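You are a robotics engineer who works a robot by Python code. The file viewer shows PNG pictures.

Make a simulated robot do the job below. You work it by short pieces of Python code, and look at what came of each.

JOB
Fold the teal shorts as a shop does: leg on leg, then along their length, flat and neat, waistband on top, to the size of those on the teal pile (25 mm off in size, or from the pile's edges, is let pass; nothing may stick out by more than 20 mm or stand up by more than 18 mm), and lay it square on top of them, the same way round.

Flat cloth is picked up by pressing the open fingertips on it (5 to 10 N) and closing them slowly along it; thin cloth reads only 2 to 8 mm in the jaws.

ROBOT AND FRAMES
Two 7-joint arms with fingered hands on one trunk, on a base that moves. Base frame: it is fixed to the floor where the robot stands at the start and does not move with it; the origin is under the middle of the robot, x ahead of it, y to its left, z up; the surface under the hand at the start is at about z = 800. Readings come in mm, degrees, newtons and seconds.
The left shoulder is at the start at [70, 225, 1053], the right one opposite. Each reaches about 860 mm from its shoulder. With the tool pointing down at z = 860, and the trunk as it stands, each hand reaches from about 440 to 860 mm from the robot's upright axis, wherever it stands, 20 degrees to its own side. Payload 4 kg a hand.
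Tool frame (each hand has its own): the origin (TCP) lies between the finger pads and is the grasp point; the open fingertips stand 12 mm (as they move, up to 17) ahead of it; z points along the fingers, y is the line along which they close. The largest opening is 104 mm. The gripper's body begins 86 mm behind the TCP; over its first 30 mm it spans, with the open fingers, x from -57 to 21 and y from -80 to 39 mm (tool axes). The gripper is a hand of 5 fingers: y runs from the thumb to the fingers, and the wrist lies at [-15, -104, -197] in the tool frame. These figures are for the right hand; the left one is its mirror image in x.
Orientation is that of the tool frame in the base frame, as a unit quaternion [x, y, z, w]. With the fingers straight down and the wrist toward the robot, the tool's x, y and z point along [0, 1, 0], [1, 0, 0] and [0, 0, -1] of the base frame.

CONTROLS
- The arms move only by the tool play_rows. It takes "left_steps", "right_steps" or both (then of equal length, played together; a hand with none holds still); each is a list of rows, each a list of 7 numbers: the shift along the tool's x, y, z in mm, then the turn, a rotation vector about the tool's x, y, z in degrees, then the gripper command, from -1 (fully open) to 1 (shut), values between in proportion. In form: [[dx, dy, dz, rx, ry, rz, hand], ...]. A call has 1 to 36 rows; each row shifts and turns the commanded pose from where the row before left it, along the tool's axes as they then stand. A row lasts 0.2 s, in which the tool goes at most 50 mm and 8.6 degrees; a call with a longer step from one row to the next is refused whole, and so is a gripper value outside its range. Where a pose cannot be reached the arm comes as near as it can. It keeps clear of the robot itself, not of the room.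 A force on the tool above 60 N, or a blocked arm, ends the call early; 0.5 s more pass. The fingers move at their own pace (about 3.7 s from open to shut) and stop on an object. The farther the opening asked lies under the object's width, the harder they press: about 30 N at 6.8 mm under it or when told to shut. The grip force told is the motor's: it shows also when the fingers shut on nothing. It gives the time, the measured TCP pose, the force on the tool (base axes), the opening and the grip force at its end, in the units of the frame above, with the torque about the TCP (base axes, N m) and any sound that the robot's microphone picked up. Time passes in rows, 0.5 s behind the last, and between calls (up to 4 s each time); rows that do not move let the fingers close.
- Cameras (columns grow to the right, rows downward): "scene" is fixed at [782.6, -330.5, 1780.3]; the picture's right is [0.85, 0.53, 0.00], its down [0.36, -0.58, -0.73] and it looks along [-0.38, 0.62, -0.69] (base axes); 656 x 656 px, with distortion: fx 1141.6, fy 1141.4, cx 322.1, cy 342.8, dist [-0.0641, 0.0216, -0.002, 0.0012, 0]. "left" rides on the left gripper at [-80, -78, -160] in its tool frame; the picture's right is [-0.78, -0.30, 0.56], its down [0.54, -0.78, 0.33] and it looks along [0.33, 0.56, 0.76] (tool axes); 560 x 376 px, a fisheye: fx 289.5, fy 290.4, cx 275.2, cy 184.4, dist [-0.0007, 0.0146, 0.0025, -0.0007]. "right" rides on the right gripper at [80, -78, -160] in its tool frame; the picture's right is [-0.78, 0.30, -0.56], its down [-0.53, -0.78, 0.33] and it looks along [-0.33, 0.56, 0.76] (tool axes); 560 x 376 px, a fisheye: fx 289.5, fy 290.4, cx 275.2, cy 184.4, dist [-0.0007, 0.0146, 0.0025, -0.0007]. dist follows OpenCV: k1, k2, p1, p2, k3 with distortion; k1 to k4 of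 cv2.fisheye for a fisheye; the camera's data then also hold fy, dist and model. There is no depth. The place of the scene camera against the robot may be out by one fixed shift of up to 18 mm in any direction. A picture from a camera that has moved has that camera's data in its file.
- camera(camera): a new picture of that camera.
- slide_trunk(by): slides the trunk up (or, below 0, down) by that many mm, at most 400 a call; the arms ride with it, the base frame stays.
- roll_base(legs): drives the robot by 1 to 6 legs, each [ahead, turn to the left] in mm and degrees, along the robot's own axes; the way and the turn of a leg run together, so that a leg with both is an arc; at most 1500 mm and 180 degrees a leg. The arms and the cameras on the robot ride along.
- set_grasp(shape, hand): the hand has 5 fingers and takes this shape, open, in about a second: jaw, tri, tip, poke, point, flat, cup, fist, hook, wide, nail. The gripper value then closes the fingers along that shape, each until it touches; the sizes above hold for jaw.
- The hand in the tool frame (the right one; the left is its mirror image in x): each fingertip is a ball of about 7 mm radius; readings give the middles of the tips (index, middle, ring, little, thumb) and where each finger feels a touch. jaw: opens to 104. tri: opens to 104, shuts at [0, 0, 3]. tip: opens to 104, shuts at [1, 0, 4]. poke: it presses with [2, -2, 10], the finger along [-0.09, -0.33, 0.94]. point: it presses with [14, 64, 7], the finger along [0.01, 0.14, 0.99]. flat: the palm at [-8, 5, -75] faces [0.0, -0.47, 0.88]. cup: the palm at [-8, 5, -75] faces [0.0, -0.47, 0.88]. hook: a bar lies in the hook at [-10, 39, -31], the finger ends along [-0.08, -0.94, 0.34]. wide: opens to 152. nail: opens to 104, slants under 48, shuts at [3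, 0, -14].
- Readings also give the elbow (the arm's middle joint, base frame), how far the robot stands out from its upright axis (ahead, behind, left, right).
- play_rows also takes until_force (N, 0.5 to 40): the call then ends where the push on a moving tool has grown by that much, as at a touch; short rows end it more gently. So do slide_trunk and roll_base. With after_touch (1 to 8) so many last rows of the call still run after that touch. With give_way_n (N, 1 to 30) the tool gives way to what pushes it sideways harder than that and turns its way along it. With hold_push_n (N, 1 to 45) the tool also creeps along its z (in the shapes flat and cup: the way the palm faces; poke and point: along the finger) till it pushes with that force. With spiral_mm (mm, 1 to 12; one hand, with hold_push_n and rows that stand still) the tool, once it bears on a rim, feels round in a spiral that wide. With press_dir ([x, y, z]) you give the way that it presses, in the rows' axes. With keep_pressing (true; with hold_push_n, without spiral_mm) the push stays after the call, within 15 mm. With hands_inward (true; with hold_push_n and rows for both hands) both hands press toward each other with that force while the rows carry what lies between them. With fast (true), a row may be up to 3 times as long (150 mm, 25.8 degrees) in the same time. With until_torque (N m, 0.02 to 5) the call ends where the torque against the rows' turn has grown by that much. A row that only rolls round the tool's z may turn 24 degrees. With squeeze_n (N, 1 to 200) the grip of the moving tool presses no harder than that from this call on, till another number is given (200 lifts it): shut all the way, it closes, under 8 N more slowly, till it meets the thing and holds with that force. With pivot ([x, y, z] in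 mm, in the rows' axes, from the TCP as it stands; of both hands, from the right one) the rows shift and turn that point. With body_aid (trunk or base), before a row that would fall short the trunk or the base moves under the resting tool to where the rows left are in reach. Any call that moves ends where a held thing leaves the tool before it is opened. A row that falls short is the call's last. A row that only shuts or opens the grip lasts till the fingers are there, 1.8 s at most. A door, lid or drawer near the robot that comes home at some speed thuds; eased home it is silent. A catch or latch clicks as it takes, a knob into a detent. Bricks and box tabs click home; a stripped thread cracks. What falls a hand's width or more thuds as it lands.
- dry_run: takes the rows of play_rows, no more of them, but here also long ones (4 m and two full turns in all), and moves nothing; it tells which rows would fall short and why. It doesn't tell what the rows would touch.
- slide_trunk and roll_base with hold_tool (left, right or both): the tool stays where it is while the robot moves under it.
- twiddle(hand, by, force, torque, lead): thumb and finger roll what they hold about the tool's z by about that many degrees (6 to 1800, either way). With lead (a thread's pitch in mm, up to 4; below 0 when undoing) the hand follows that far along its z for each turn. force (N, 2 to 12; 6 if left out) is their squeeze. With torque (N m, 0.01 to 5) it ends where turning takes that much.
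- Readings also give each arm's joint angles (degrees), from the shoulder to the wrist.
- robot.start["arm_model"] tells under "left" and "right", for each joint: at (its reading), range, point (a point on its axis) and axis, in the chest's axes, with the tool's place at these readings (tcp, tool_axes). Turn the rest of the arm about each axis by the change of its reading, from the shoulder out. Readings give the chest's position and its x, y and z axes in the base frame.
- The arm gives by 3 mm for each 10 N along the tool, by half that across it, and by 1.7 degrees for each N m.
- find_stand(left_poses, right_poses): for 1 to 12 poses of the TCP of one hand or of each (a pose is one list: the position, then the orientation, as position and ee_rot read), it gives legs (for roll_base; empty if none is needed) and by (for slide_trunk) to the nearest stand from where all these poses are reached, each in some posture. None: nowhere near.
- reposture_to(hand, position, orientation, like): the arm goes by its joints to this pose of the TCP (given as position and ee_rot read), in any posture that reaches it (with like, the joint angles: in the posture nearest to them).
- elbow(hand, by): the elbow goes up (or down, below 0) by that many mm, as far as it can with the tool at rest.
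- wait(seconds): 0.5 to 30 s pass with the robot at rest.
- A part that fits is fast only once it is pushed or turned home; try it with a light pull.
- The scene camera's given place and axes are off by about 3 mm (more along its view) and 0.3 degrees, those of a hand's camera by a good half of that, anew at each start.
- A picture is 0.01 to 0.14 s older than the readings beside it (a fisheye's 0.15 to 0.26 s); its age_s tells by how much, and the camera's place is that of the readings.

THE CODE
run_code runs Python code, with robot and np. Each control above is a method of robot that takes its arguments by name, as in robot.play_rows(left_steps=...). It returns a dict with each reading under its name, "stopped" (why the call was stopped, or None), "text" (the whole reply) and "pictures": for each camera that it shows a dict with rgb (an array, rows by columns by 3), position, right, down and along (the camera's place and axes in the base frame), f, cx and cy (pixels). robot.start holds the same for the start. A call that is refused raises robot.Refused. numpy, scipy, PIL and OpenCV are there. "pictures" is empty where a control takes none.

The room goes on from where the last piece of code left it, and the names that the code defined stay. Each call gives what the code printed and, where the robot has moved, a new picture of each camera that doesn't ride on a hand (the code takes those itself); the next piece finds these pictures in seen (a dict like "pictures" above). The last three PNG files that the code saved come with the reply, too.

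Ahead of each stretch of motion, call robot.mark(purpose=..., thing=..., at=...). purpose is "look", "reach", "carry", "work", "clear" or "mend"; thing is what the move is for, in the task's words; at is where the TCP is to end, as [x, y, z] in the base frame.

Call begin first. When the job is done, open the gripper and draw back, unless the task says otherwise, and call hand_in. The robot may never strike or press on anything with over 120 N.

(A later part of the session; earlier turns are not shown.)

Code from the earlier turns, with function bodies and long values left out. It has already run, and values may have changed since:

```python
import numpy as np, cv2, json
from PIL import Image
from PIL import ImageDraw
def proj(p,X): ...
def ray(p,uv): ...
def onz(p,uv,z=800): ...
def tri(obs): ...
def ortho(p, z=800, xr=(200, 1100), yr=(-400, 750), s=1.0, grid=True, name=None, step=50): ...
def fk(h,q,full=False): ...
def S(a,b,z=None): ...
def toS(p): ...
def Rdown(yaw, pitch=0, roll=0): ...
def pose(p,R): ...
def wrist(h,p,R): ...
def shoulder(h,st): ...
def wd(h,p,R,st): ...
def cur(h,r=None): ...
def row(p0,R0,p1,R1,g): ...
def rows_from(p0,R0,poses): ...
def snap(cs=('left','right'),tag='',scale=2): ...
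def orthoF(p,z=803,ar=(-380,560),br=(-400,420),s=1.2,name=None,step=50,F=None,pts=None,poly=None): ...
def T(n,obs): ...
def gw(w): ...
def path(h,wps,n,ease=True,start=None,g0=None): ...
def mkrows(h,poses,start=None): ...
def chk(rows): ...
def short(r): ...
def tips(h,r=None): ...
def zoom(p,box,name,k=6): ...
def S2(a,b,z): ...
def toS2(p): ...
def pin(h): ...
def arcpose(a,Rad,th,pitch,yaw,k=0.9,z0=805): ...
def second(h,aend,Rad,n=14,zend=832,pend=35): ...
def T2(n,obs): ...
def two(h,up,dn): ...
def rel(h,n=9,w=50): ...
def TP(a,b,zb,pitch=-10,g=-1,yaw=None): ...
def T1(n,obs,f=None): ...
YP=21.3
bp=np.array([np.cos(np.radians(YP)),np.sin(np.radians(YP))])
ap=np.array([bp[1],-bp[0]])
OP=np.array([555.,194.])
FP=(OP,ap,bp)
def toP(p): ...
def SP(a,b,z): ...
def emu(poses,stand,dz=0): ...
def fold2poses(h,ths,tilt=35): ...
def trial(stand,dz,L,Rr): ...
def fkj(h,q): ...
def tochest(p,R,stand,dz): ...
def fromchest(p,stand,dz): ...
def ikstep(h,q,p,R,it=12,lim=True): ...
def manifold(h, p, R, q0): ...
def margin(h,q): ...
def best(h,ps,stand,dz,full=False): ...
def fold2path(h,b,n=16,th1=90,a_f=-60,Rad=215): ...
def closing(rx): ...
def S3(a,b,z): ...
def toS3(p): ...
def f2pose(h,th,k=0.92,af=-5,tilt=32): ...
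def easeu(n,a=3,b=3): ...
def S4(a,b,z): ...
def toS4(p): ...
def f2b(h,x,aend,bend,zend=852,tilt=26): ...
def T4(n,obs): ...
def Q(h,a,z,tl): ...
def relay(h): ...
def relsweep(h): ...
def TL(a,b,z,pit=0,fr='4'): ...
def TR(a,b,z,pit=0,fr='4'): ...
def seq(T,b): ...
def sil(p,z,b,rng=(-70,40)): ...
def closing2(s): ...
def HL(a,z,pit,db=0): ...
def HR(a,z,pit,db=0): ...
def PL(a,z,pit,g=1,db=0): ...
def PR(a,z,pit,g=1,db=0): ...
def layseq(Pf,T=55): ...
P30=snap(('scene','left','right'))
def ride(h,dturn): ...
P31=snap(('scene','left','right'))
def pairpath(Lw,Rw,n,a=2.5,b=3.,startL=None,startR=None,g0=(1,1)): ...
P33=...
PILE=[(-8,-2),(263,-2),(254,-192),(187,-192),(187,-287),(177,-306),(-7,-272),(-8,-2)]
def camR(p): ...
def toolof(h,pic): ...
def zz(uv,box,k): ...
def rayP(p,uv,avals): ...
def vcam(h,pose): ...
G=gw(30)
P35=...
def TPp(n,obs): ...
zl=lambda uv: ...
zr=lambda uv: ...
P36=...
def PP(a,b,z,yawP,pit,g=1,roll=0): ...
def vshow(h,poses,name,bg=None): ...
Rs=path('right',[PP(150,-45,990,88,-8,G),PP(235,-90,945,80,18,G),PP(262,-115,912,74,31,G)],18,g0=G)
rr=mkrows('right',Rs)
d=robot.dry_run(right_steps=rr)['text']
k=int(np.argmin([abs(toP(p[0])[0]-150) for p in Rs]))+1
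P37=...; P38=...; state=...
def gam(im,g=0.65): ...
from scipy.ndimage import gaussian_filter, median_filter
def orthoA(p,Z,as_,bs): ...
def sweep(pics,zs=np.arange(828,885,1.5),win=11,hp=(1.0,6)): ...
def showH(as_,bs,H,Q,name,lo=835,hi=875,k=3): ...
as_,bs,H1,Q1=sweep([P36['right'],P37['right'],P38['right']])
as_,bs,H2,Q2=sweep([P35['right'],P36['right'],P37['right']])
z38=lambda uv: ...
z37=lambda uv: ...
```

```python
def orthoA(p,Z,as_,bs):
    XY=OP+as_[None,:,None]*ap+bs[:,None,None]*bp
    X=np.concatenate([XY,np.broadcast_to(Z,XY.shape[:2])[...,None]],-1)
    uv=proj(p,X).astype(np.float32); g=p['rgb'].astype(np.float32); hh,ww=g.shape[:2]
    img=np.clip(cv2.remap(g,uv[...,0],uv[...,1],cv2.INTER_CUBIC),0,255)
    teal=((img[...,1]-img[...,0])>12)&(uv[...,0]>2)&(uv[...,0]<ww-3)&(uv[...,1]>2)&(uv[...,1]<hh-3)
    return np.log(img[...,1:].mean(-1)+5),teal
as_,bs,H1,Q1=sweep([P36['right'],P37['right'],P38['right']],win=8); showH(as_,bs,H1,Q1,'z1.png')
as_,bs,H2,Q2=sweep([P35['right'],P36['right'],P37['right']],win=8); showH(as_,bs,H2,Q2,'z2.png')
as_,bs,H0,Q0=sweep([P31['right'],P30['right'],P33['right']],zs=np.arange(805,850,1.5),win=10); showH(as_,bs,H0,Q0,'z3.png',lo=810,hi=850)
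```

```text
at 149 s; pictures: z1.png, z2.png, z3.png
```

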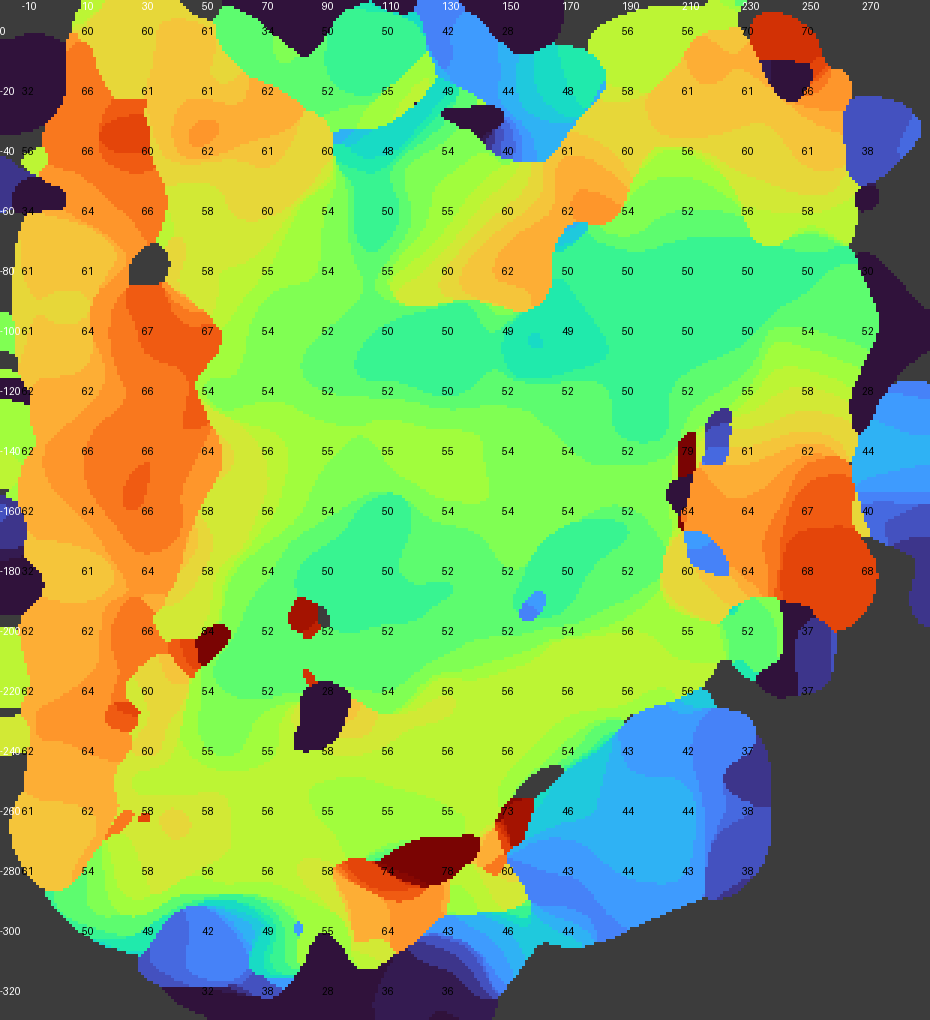

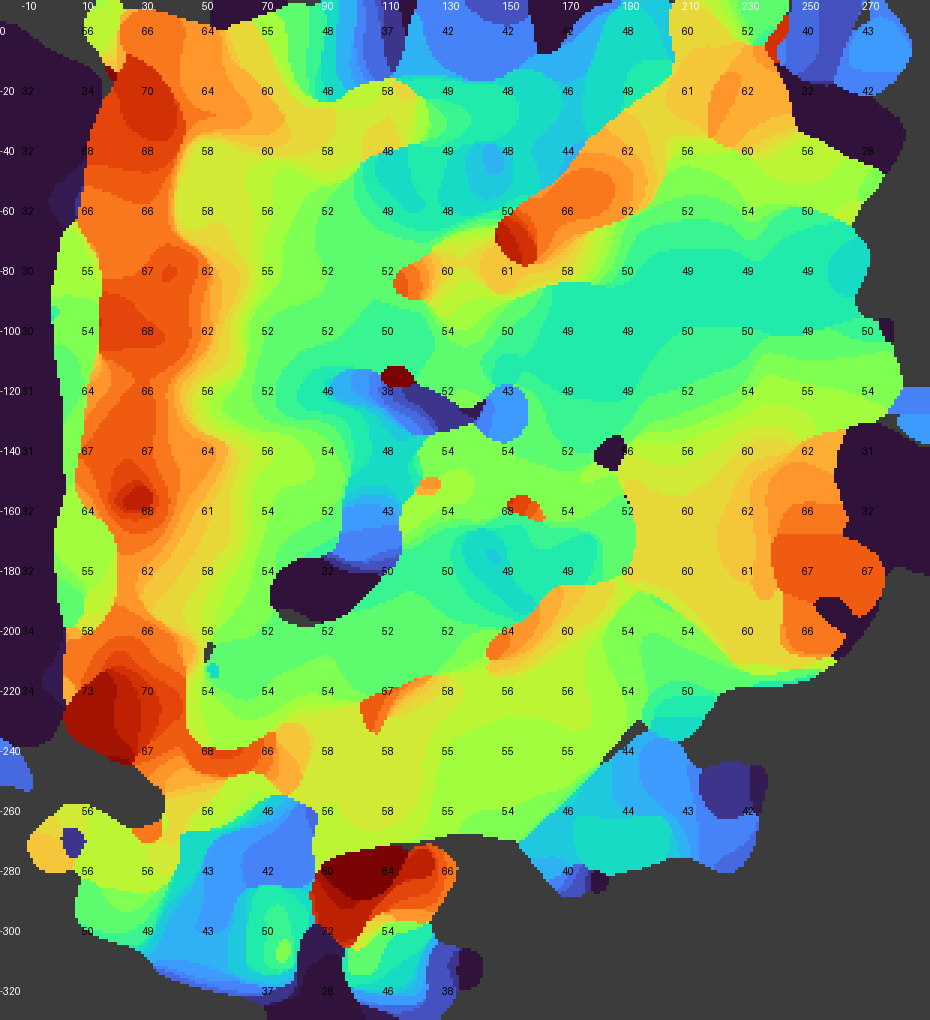

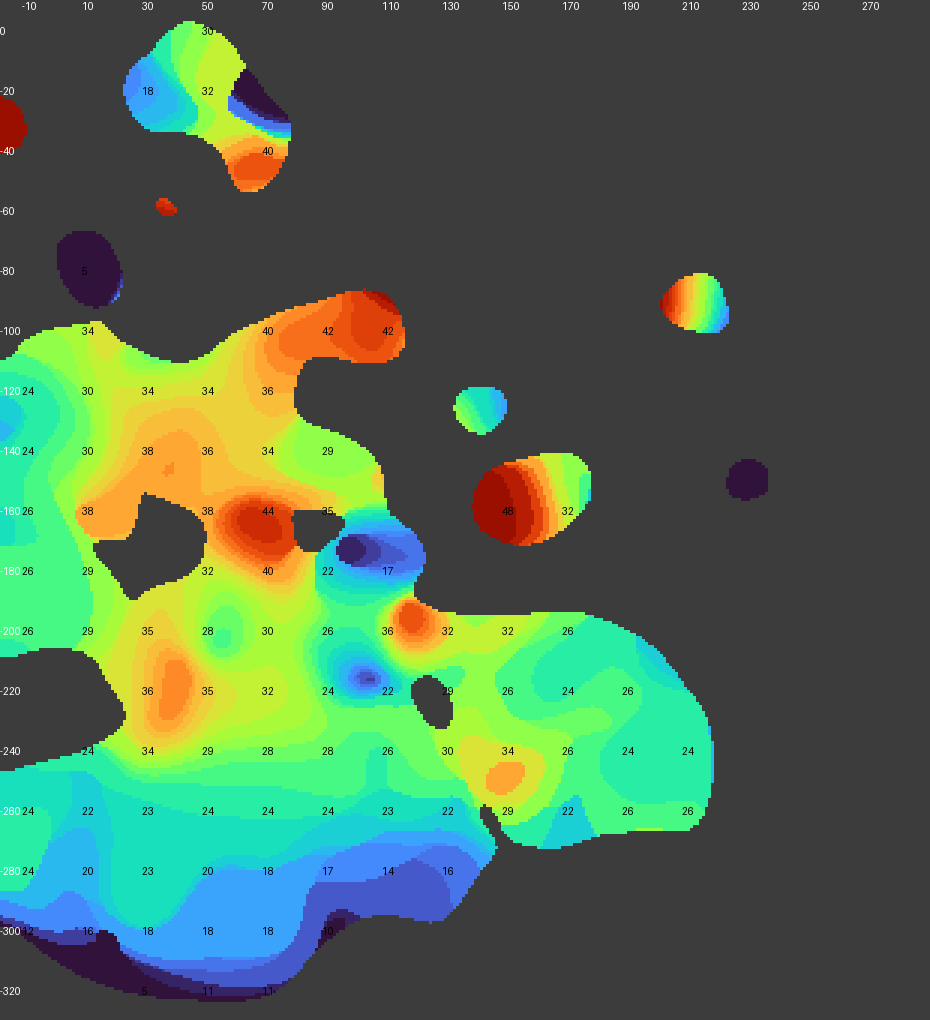

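```python
im=Image.fromarray(P0_scene['rgb']); im.resize((1312,1312),Image.LANCZOS).save('z1.png')
W=Image.new('RGB',(1120,752))
W.paste(Image.fromarray(P0_left['rgb']),(0,0)); W.paste(Image.fromarray(P0_right['rgb']),(560,0))
print([ (k,list(globals()[k].keys())) for k in [f'P{i}' for i in range(1,30)] if k in globals()])
W.save('z2.png')
```

```text
[('P1', ['scene', 'left', 'right']), ('P2', ['scene', 'left', 'right']), ('P3', ['left', 'right']), ('P4', ['left', 'right']), ('P5', ['left', 'right', 'scene']), ('P6', ['left', 'right', 'scene']), ('P7', ['left', 'right', 'scene']), ('P8', ['scene', 'left', 'right']), ('P9', ['left', 'right', 'scene']), ('P10', ['scene', 'left', 'right']), ('P11', ['scene', 'left', 'right']), ('P12', ['scene', 'left', 'right']), ('P13', ['scene', 'left', 'right']), ('P14', ['scene', 'left', 'right']), ('P15', ['scene', 'left', 'right']), ('P16', ['scene', 'left', 'right']), ('P17', ['left', 'right']), ('P18', ['scene', 'left', 'right']), ('P19', ['scene', 'left', 'right']), ('P20', ['scene', 'left', 'right']), ('P21', ['scene', 'left', 'right']), ('P22', ['scene', 'left', 'right']), ('P23', ['right', 'left', 'scene']), ('P24', ['scene', 'left', 'right']), ('P25', ['scene', 'left', 'right']), ('P26', ['scene', 'left', 'right']), ('P27', ['left', 'right']), ('P28', ['scene', 'left', 'right']), ('P29', ['scene', 'left', 'right'])]
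at 149 s; pictures: z1.png, z2.png
```

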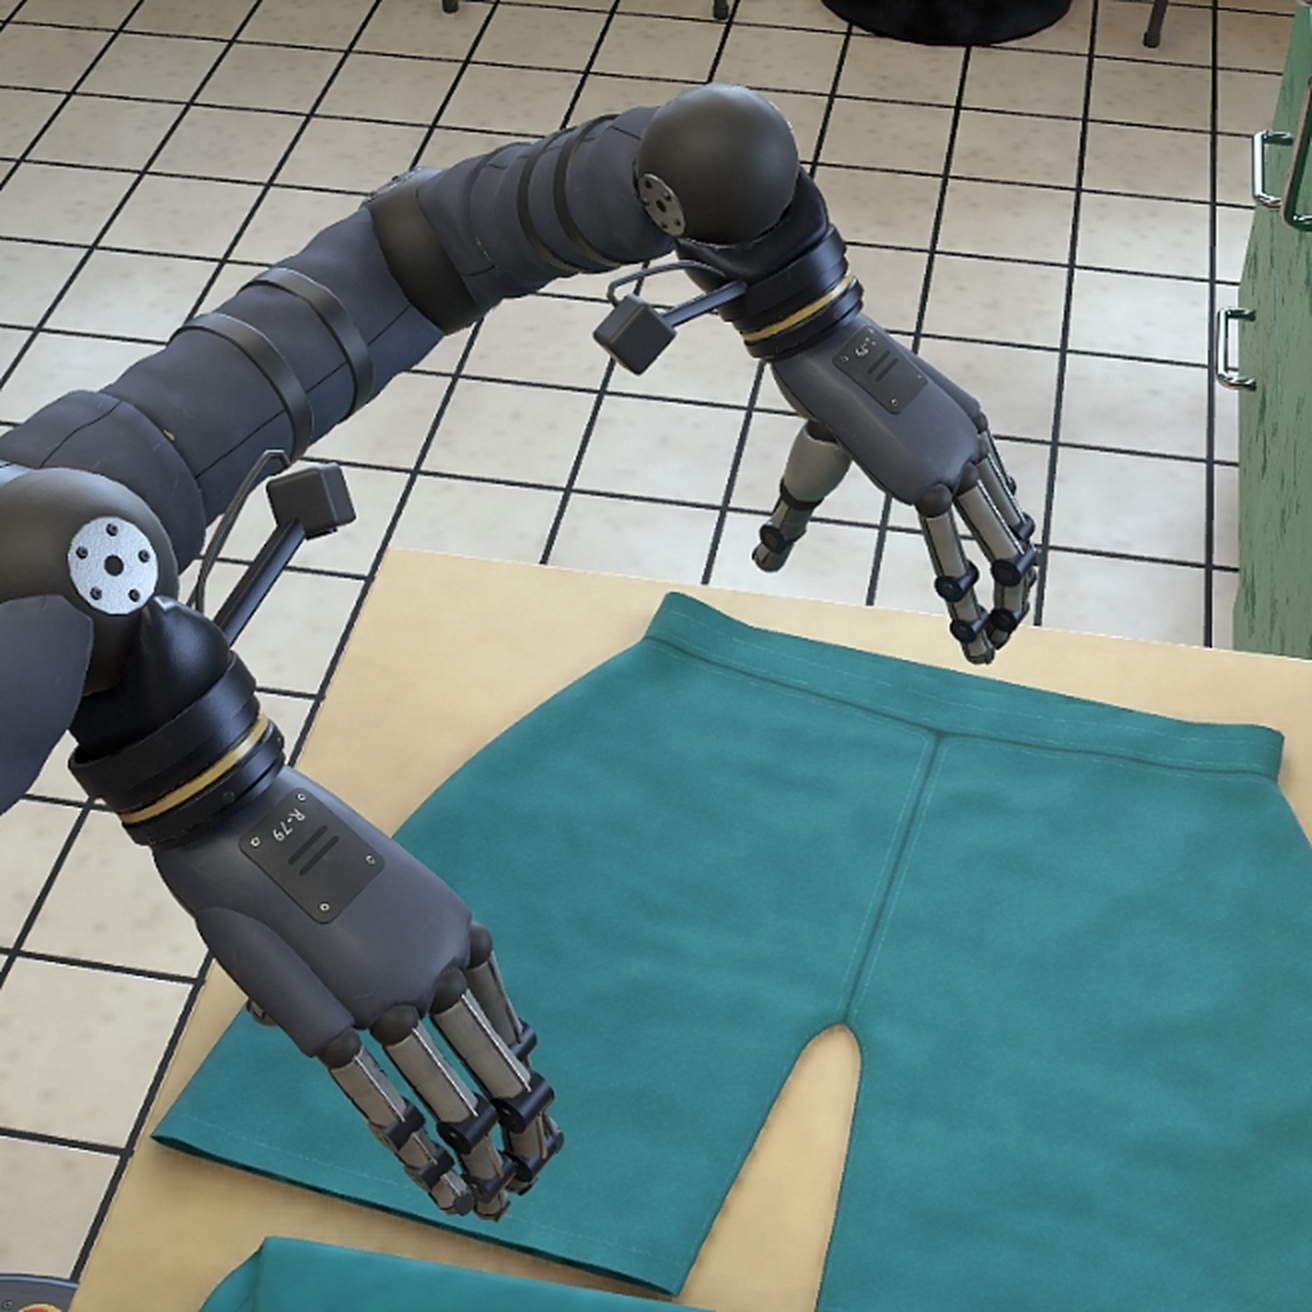

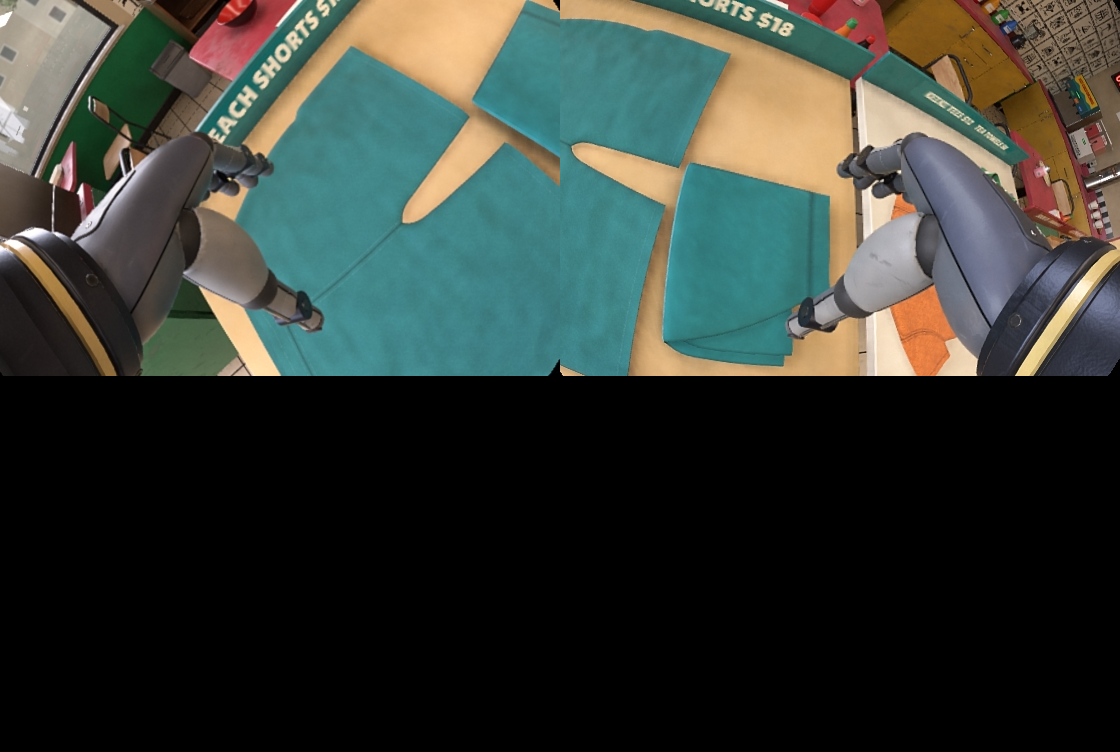

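```python
def FH(a,b,z,yawP,tilt,pt=(0,106,-19),g=-1):
    """flat hand: the tool point pt (a fingertip's middle) at pile-frame (a,b,z); tilt>0 lowers the fingertips against the palm"""
    R=Rdown(YP+yawP,28-tilt); return (SP(a,b,z)-R@np.array(pt,float),R,g)
st=state['robot x, y, heading']
for y in (-70,-55,-40): print('left',y,best('left',FH(70,-25,852,y,6),st,130,True),best('left',FH(60,-150,852,y,6),st,130,True))
for y in (50,60,70): print('right',y,best('right',FH(125,-40,854,y,16),st,130,True),best('right',FH(265,-45,854,y,16),st,130,True))
robot.mark(purpose='reach',thing='teal shorts on the pile, to smooth them flat',at=[float(v) for v in FH(125,-40,854,60,16)[0]])
robot.set_grasp(shape='flat',hand='right')
state=robot.set_grasp(shape='flat',hand='left')
print(short(state))
P39=snap(('scene','left','right'))
```

```text
left -70 (67, array([ 43.,  44., -79., 110.,  21., -25.,  35.]), 1002) (67, array([ 28.,  45., -80., 127.,  -4., -39.,  48.]), 966)
left -55 (63, array([ 39.,  40., -81., 117.,  -5., -45.,  63.]), 979) (58, array([ 15.,  35., -75., 130., -21., -57.,  54.]), 912)
left -40 (51, array([ 26.,  28., -72., 117., -17., -64.,  63.]), 917) (38, array([ 15.,  24., -83., 126., -35., -77.,  66.]), 886)
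right 50 (68, array([ 34.,  55., -50.,  98.,  96., -47., -51.]), 1023) (52, array([ 35.,  57., -41.,  76., 112., -62., -75.]), 1034)
right 60 (58, array([ 40.,  51., -53.,  88., 105., -57., -65.]), 1024) (44, array([ 49.,  53., -56.,  63., 120., -71., -88.]), 1052)
right 70 (50, array([ 50.,  47., -62.,  77., 114., -65., -79.]), 1038) (35, array([  62.,   46.,  -73.,   46.,  129.,  -79., -102.]), 1073)
t=150.7 stopped=None
left: S=[ 199.6 -198.6] z=872.1 toolz=[ 0.29 -0.75 -0.6 ] yaw=-68.3 F=[-3.1, 4.0, -2.1] w=96.1 gf=0.0 q=[2.0, 50.0, -55.1, 126.0, -27.1, 11.6, 54.6] el=[89.0, 609.0, 960.0]
right: S=[478.8 -38.3] z=911.8 toolz=[-0.05  0.51 -0.86] yaw=95.4 F=[-0.2, 0.6, 2.1] w=0.0 gf=0.0 q=[45.0, 54.8, -46.7, 74.6, 133.8, -81.2, -89.5] el=[271.0, -336.0, 1051.0]
base [24.7, 136.1, 2.9] chest z 1183.7
  left_fingertips: [[-11.6, 92.8, -22.5], [11.3, 102.2, -16.0], [33.1, 96.1, -20.3], [54.8, 72.0, -31.2], [-44.7, 53.4, -46.0]]
  right_fingertips: [[11.8, 96.4, -25.4], [-11.2, 105.7, -19.4], [-33.5, 96.6, -24.3], [-55.1, 76.1, -36.2], [39.9, 56.3, -46.4]]
at 151 s; pictures: scene, scene.png, left.png, right.png
```

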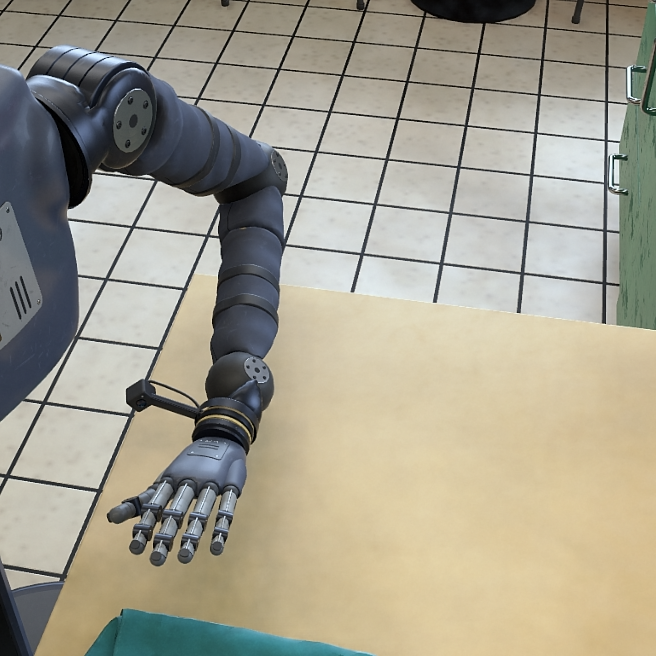

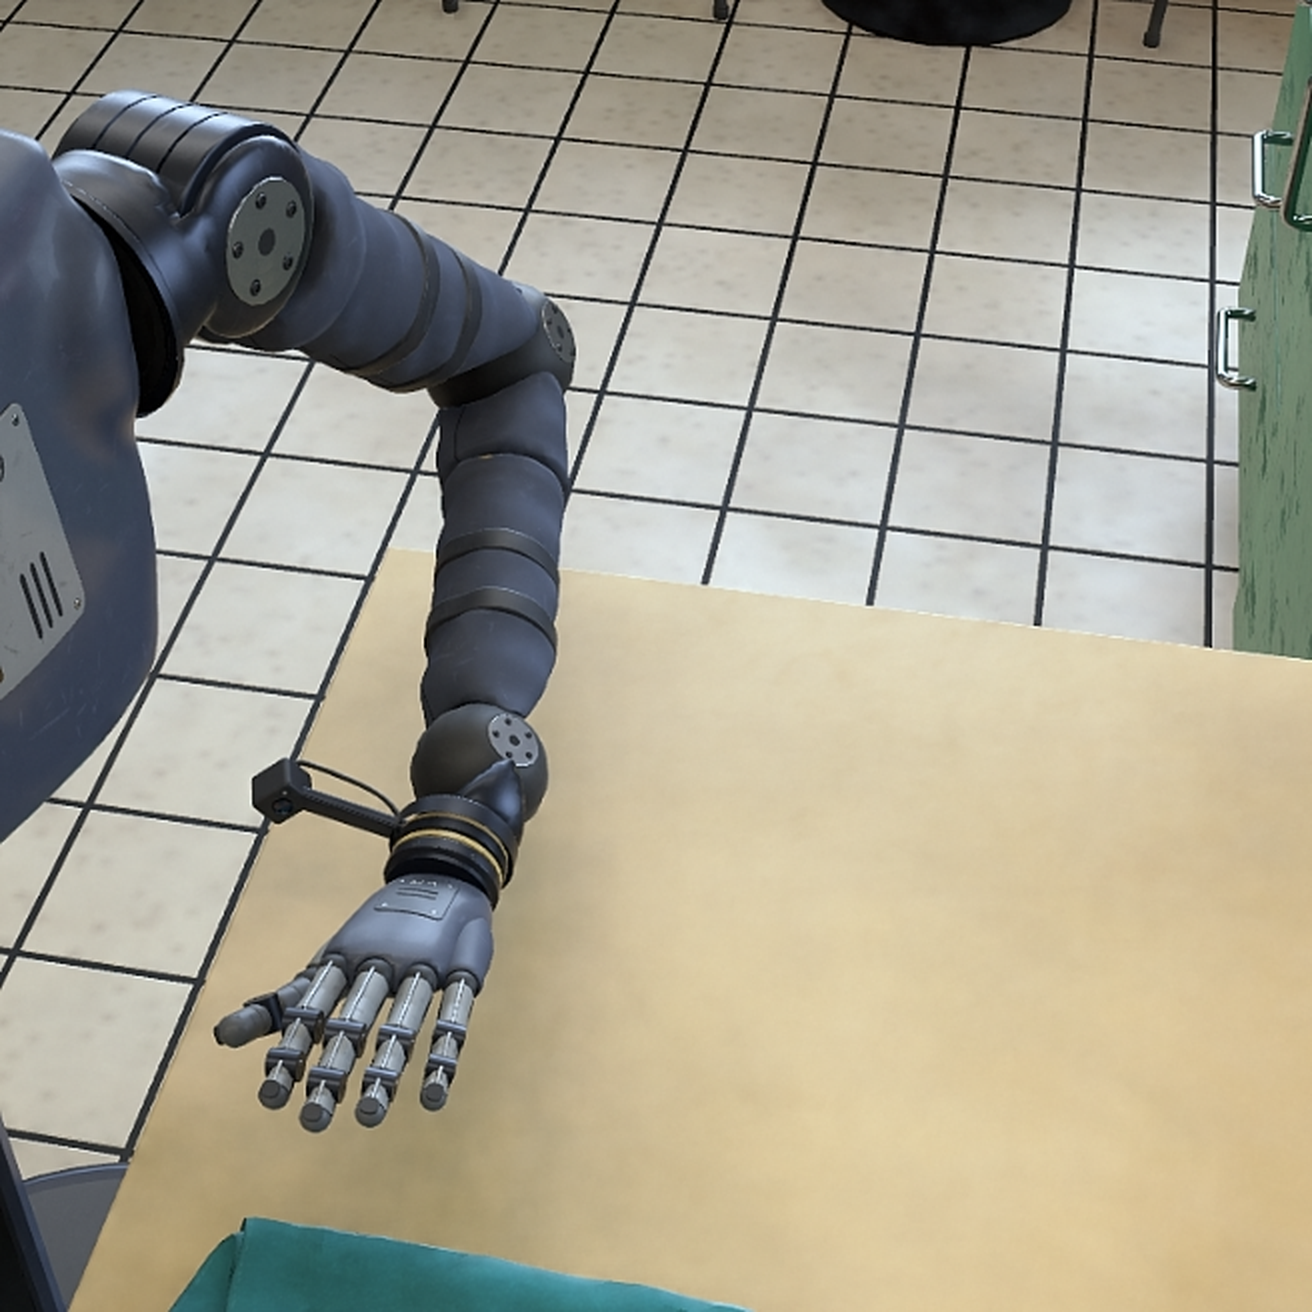

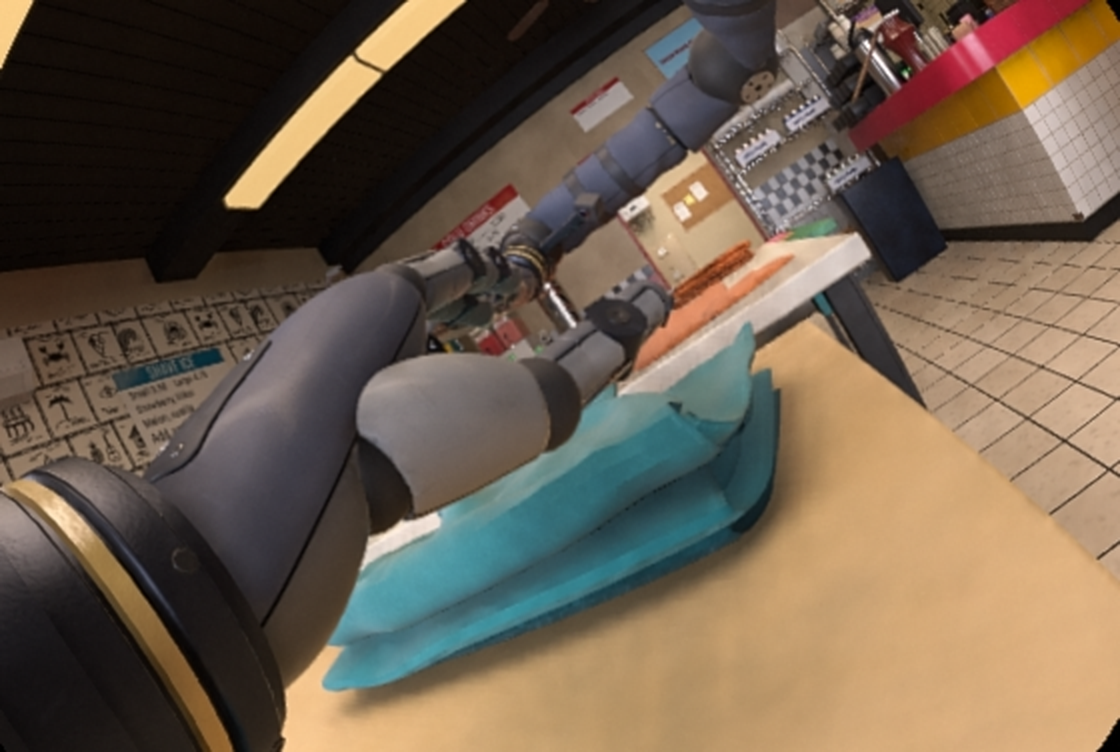

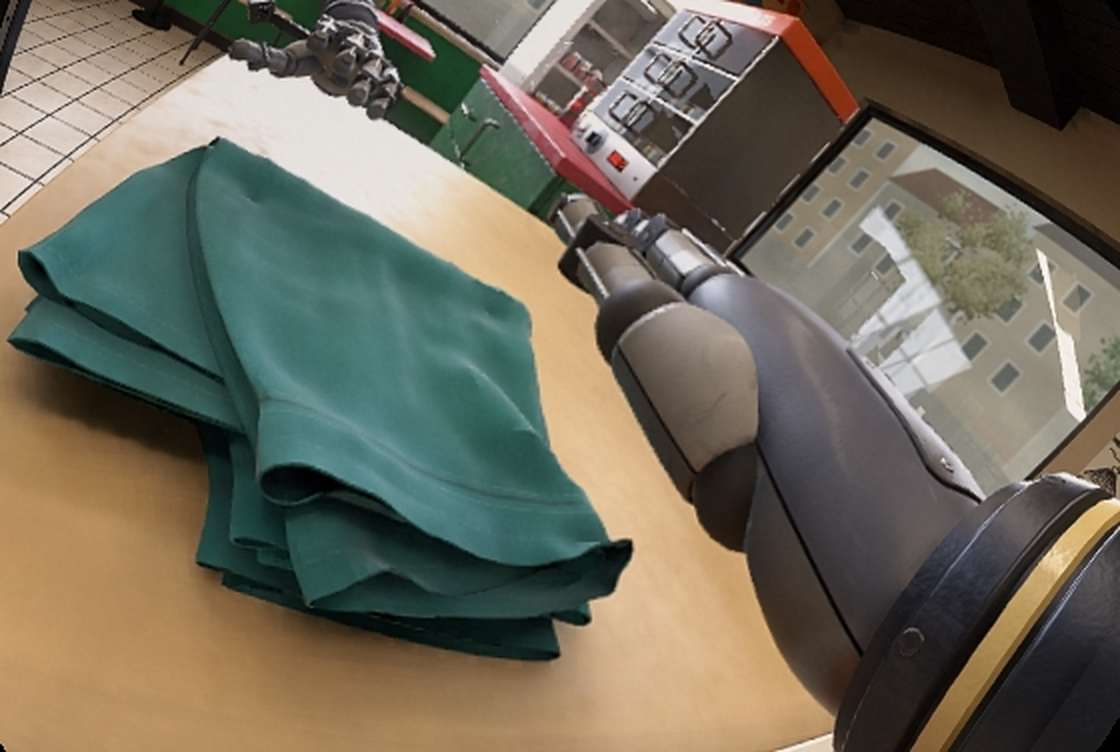

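```python
gam(zoom(P39['right'],(215,165,335,335),None,7)).save('z1.png')
gam(zoom(P37['right'],(150,250,240,355),None,9)).save('z2.png')
gam(zoom(P39['left'],(155,230,290,355),None,8)).save('z3.png')
```

```text
at 151 s; pictures: z1.png, z2.png, z3.png
```

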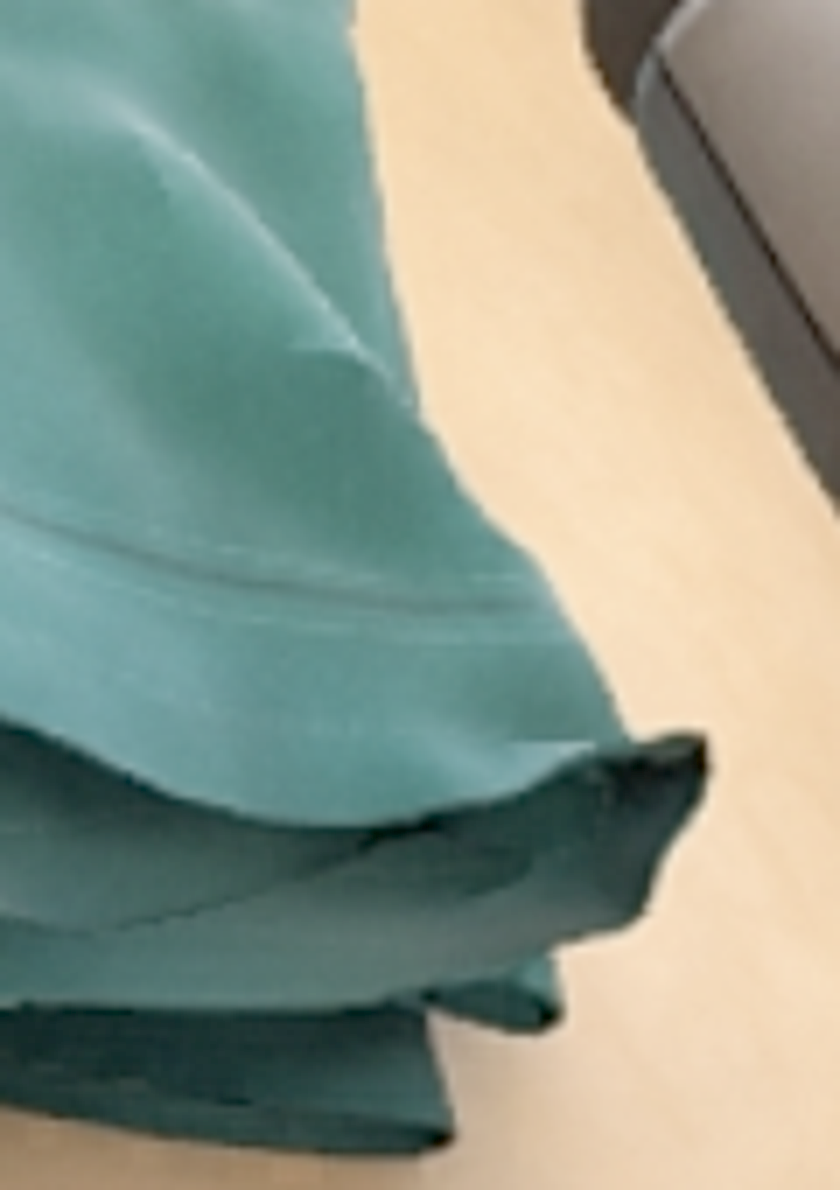

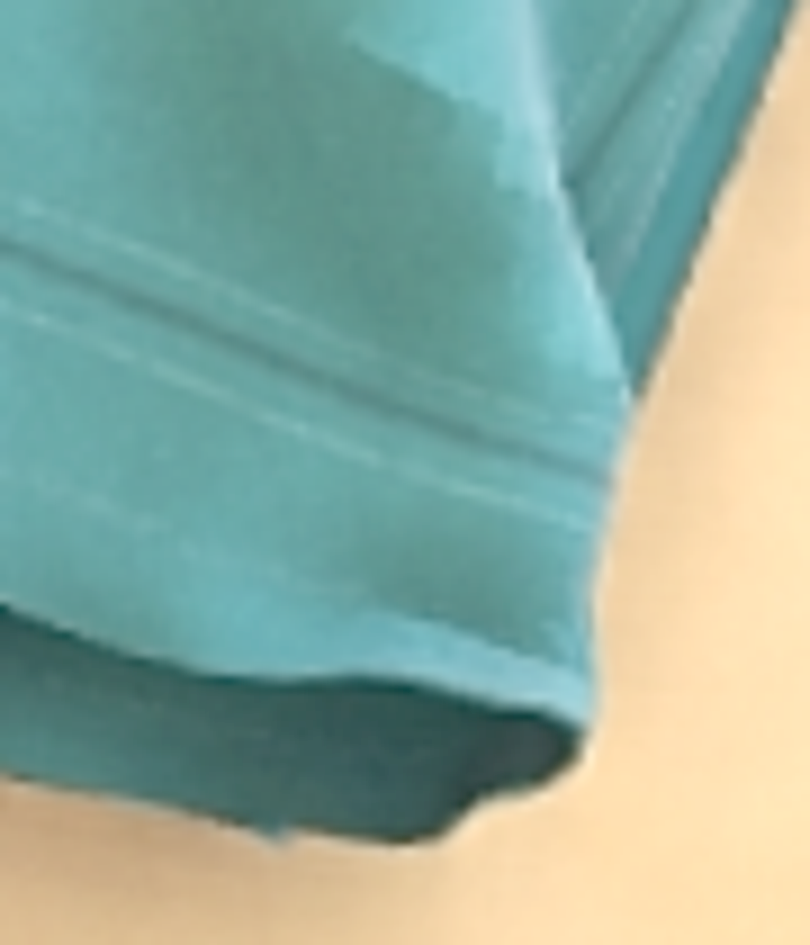

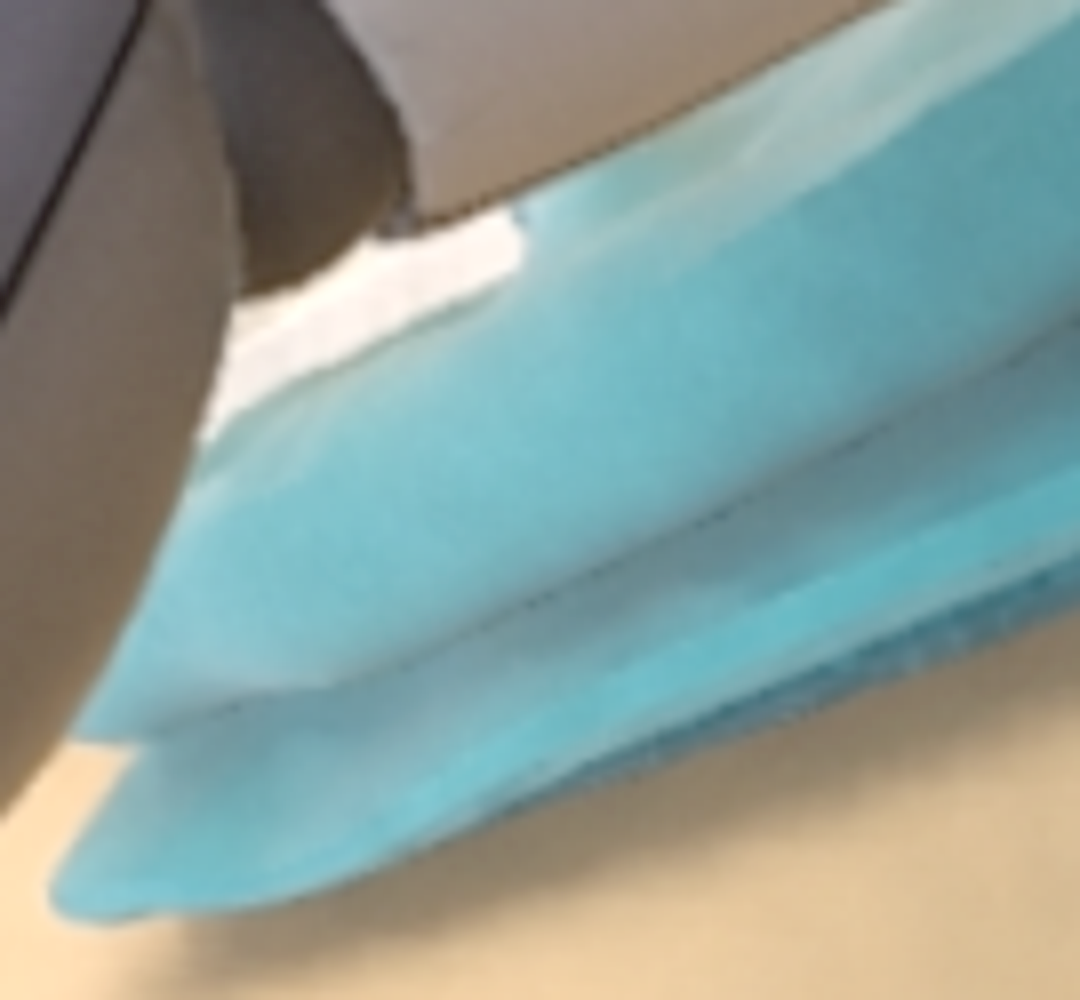

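```python
def curve3(pA,cA,pB,cB,name=''):
    cB=np.array(cB,float); t=np.linspace(0,len(cB)-1,400); cb=np.stack([np.interp(t,np.arange(len(cB)),cB[:,k]) for k in (0,1)],1)
    out=[]
    for uv in cA:
        r=[tri([(pA,np.array(uv)),(pB,q)]) for q in cb]; k=int(np.argmin([e[0] for X,e in r])); X,e=r[k]
        out.append((*toP(X),round(X[2],1),e[0]))
    print(name,[tuple(float(v) for v in o) for o in out])
a39=lambda uv: zz(uv,(215,165),7); a37=lambda uv: zz(uv,(150,250),9)
top37=[z37(u) for u in [(100,352),(215,415),(330,490),(450,555),(600,620),(750,672)]]+[a37(u) for u in [(100,645),(200,675),(280,680),(360,675),(450,688),(540,710),(587,740)]]
top39=[z38(u) for u in [(330,302),(400,288),(480,305),(560,345),(680,405),(800,490)]]+[a39(u) for u in [(150,790),(300,826),(430,815),(530,788),(600,748),(680,735),(706,750)]]
curve3(P39['right'],top39,P37['right'],top37,'top edge')
low37=[z37(u) for u in [(328,625),(450,665),(600,735),(760,790)]]+[a37(u) for u in [(140,805),(300,830),(420,845),(480,800),(560,775),(587,740)]]
low39=[z38(u) for u in [(445,708),(600,728),(800,745)]]+[a39(u) for u in [(200,1008),(400,995),(560,945),(642,912),(665,830),(706,770)]]
curve3(P39['right'],low39,P37['right'],low37,'low edge')
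print(rayP(P39['left'],zz((515,210),(155,230),8),(180,200,220,240,250)))
for uv in [(205,445),(300,380),(420,325),(500,290)]: print(rayP(P39['left'],zz(uv,(155,230),8),(15,25,40,60,100,180)))
```

```text
top edge [(251.3, -190.0, 861.7, 0.0), (250.4, -183.3, 866.8, 0.1), (250.0, -174.1, 868.2, 0.1), (250.4, -162.9, 866.7, 0.1), (251.7, -145.7, 864.6, 0.1), (252.7, -123.6, 856.6, 0.0), (252.0, -96.5, 849.6, 0.1), (250.3, -71.2, 847.5, 0.0), (248.7, -53.5, 853.9, 0.0), (241.9, -34.5, 856.5, 0.0), (238.3, -26.3, 864.3, 0.0), (236.7, -13.5, 869.4, 0.0), (237.9, -8.4, 869.2, 0.2)]
low edge [(276.6, -150.0, 817.7, 8.0), (277.9, -141.0, 829.9, 0.1), (274.6, -110.9, 830.0, 0.1), (272.9, -83.8, 835.7, 0.1), (269.1, -53.9, 840.4, 0.0), (262.2, -28.8, 848.3, 0.0), (258.5, -17.2, 854.7, 0.4), (256.9, -27.8, 870.7, 0.0), (254.8, -30.0, 881.7, 0.0)]
[(180, -25, 857), (200, -10, 854), (220, 5, 852), (240, 20, 849), (250, 27, 848)]
[(15, -81, 872), (25, -70, 870), (40, -54, 868), (60, -33, 865), (100, 9, 859), (180, 93, 846)]
[(15, -103, 873), (25, -93, 871), (40, -79, 869), (60, -60, 866), (100, -22, 860), (180, 55, 848)]
[(15, -126, 871), (25, -117, 870), (40, -104, 867), (60, -87, 864), (100, -53, 858), (180, 15, 846)]
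[(15, -140, 870), (25, -132, 868), (40, -120, 866), (60, -104, 863), (100, -72, 856), (180, -9, 844)]
at 151 s; pictures: none, as the robot has not moved
```

```python
def FL(a,b,z,yawP,tilt): return FH(a,b,z,yawP,tilt,pt=(11,105.7,-19.4))
def FR(a,b,z,yawP,tilt): return FH(a,b,z,yawP,tilt,pt=(-11,105.7,-19.4))
def tipP(h):
    p,R=cur(h); return [(*[float(v) for v in toP(p+R@t)],round(float((p+R@t)[2]),1)) for t in np.array(state[h+'_fingertips'],float)]
print(tipP('left'),tipP('right'))
Ls=path('left',[FL(58,-95,915,-68,-2),FL(72,-42,880,-62,4)],10,g0=-1)
Rs=path('right',[FR(140,-52,915,67,10),FR(130,-42,884,65,14)],10,g0=-1)
rl,rr=mkrows('left',Ls),mkrows('right',Rs); print(chk(rl),chk(rr))
dn=[FL(72,-42,z,-62,4) for z in (873,866,860,855,851,847,844)]
rl2=mkrows('left',Ls+dn)[len(Ls):]
print(robot.dry_run(left_steps=rl+rl2,right_steps=rr+[[0,0,0,0,0,0,-1]]*len(dn))['text'])
for p,R,g in Ls+dn[-1:]:
    th=p+R@np.array([-15,-35,-95.]); w=p+R@np.array([15,-104,-197.]); t=p+R@np.array([11,105.7,-19.4])
    print('tip',toP(t),round(t[2]),'thenar',toP(th),round(th[2]-18),'wrist',toP(w),round(w[2]))
```

```text
[(2.1, -248.2, 959.9), (12.9, -225.3, 963.5), (5.7, -203.5, 961.1), (-17.5, -181.9, 948.3), (-40.2, -281.5, 942.5)] [(192.1, -107.2, 983.1), (187.8, -82.0, 982.7), (203.8, -63.4, 982.3), (232.6, -49.2, 982.0), (227.8, -146.6, 980.5)]
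(np.float64(24.5), np.float64(5.0)) (np.float64(12.4), np.float64(2.4))
every row is in reach
left fingertips at the last pose, as now bent (base frame): [[519.0, 103.0, 842.0], [542.0, 113.0, 840.0], [550.0, 135.0, 842.0], [544.0, 168.0, 841.0], [462.0, 107.0, 847.0]]
right fingertips at the last pose, as now bent (base frame): [[540.0, 49.0, 888.0], [563.0, 58.0, 884.0], [585.0, 47.0, 887.0], [605.0, 22.0, 894.0], [509.0, 7.0, 899.0]]
tip [  14.8 -219.5] 967 thenar [-130.9 -249.8] 885 wrist [-254.5 -223. ] 912
tip [  20.2 -206.2] 963 thenar [-127.  -244.1] 889 wrist [-251.1 -223. ] 922
tip [  27.3 -187.7] 957 thenar [-120.5 -234.9] 893 wrist [-244.5 -221. ] 933
tip [  34.7 -167.3] 949 thenar [-112.7 -223.7] 895 wrist [-235.6 -216.8] 943
tip [  42.2 -145.4] 939 thenar [-103.5 -210.9] 895 wrist [-224.5 -210.8] 951
tip [  49.7 -122.2] 928 thenar [ -93.2 -196.6] 894 wrist [-211.3 -203.1] 958
tip [ 57.  -98.3] 917 thenar [ -81.9 -181.1] 892 wrist [-196.3 -193.9] 963
tip [ 64.2 -71.6] 901 thenar [ -69.9 -162.1] 886 wrist [-180.6 -180.1] 963
tip [ 69.4 -52. ] 887 thenar [ -61.  -147.4] 878 wrist [-168.9 -168.5] 959
tip [ 72. -42.] 880 thenar [ -56.4 -139.7] 874 wrist [-162.8 -162.3] 957
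tip [ 72. -42.] 844 thenar [ -56.4 -139.7] 838 wrist [-162.8 -162.3] 921
at 151 s; pictures: scene
```

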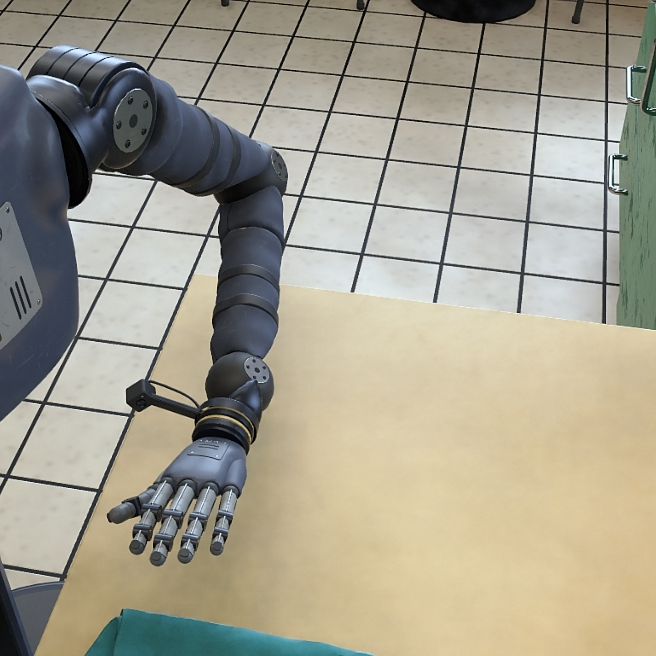

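```python
robot.mark(purpose='reach',thing='teal shorts on the pile, to smooth them flat',at=[float(v) for v in Ls[-1][0]])
state=robot.play_rows(left_steps=rl,right_steps=rr)
print(short(state)); print(tipP('left'),tipP('right'))
P40=snap(('left','right'),tag='a')
robot.mark(purpose='work',thing='fold of the teal shorts, pressed flat and held',at=[float(v) for v in dn[-1][0]])
state=robot.play_rows(left_steps=mkrows('left',dn),until_force=6)
print(short(state)); print(tipP('left'))
P41=snap(('left','right'))
```

```text
t=153.2 stopped=None
left: S=[214.5 -50.8] z=819.8 toolz=[ 0.31 -0.26 -0.91] yaw=-40.4 F=[-1.2, 2.4, -0.7] w=0.0 gf=0.1 q=[40.1, 41.4, -80.1, 120.0, -0.3, -41.0, 56.1] el=[242.0, 579.0, 987.0]
right: S=[427.1 -22.8] z=839.3 toolz=[ 0.02  0.24 -0.97] yaw=86.2 F=[-0.4, 0.1, 2.4] w=0.0 gf=0.1 q=[45.6, 53.3, -56.8, 87.3, 113.1, -60.0, -71.4] el=[276.0, -329.0, 1044.0]
base [24.7, 136.1, 2.9] chest z 1183.6
  left_fingertips: [[-12.8, 96.3, -25.0], [9.9, 105.3, -19.6], [32.6, 98.0, -23.6], [54.3, 72.5, -33.5], [-39.8, 56.1, -47.0]]
  right_fingertips: [[11.8, 96.4, -25.4], [-11.2, 105.7, -19.4], [-33.5, 96.6, -24.3], [-55.1, 76.1, -36.2], [39.9, 56.3, -46.4]]
  left joints allow a turn about the tool's z of: [210.0, -110.0]
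  right joints allow a turn about the tool's z of: [40.0, -130.0]
[(73.4, -66.9, 881.7), (71.8, -41.9, 880.4), (53.8, -25.9, 881.1), (19.4, -19.7, 879.8), (46.0, -112.3, 885.5)] [(129.1, -66.5, 887.3), (129.4, -41.3, 883.8), (147.9, -25.3, 886.4), (177.7, -15.5, 893.1), (156.9, -110.7, 897.8)]
t=155.3 stopped=None
left: S=[215.1 -51.7] z=784.1 toolz=[ 0.31 -0.27 -0.91] yaw=-41.0 F=[-1.9, 2.4, 1.8] w=0.0 gf=0.0 q=[36.5, 40.2, -80.5, 114.7, -6.0, -36.0, 58.1] el=[232.0, 572.0, 973.0]
right: S=[427.4 -23. ] z=839.7 toolz=[ 0.02  0.24 -0.97] yaw=86.2 F=[-0.4, 0.1, 2.4] w=0.0 gf=0.0 q=[45.6, 53.3, -56.8, 87.3, 113.1, -60.0, -71.5] el=[276.0, -329.0, 1044.0]
base [24.7, 136.1, 2.9] chest z 1184.0
  left_fingertips: [[-11.9, 97.1, -25.6], [9.9, 105.3, -19.6], [32.6, 98.0, -23.6], [54.0, 74.0, -33.2], [-40.6, 57.2, -47.0]]
  right_fingertips: [[11.8, 96.4, -25.4], [-11.2, 105.7, -19.4], [-33.5, 96.6, -24.3], [-55.1, 76.1, -36.2], [39.9, 56.3, -46.4]]
  left joints allow a turn about the tool's z of: [300.0, -110.0]
[(73.9, -67.7, 847.2), (72.6, -43.7, 845.1), (54.7, -27.5, 845.8), (21.8, -20.6, 844.8), (47.4, -114.1, 850.3)]
at 155 s; pictures: scene, righta.png, left.png, right.png
```

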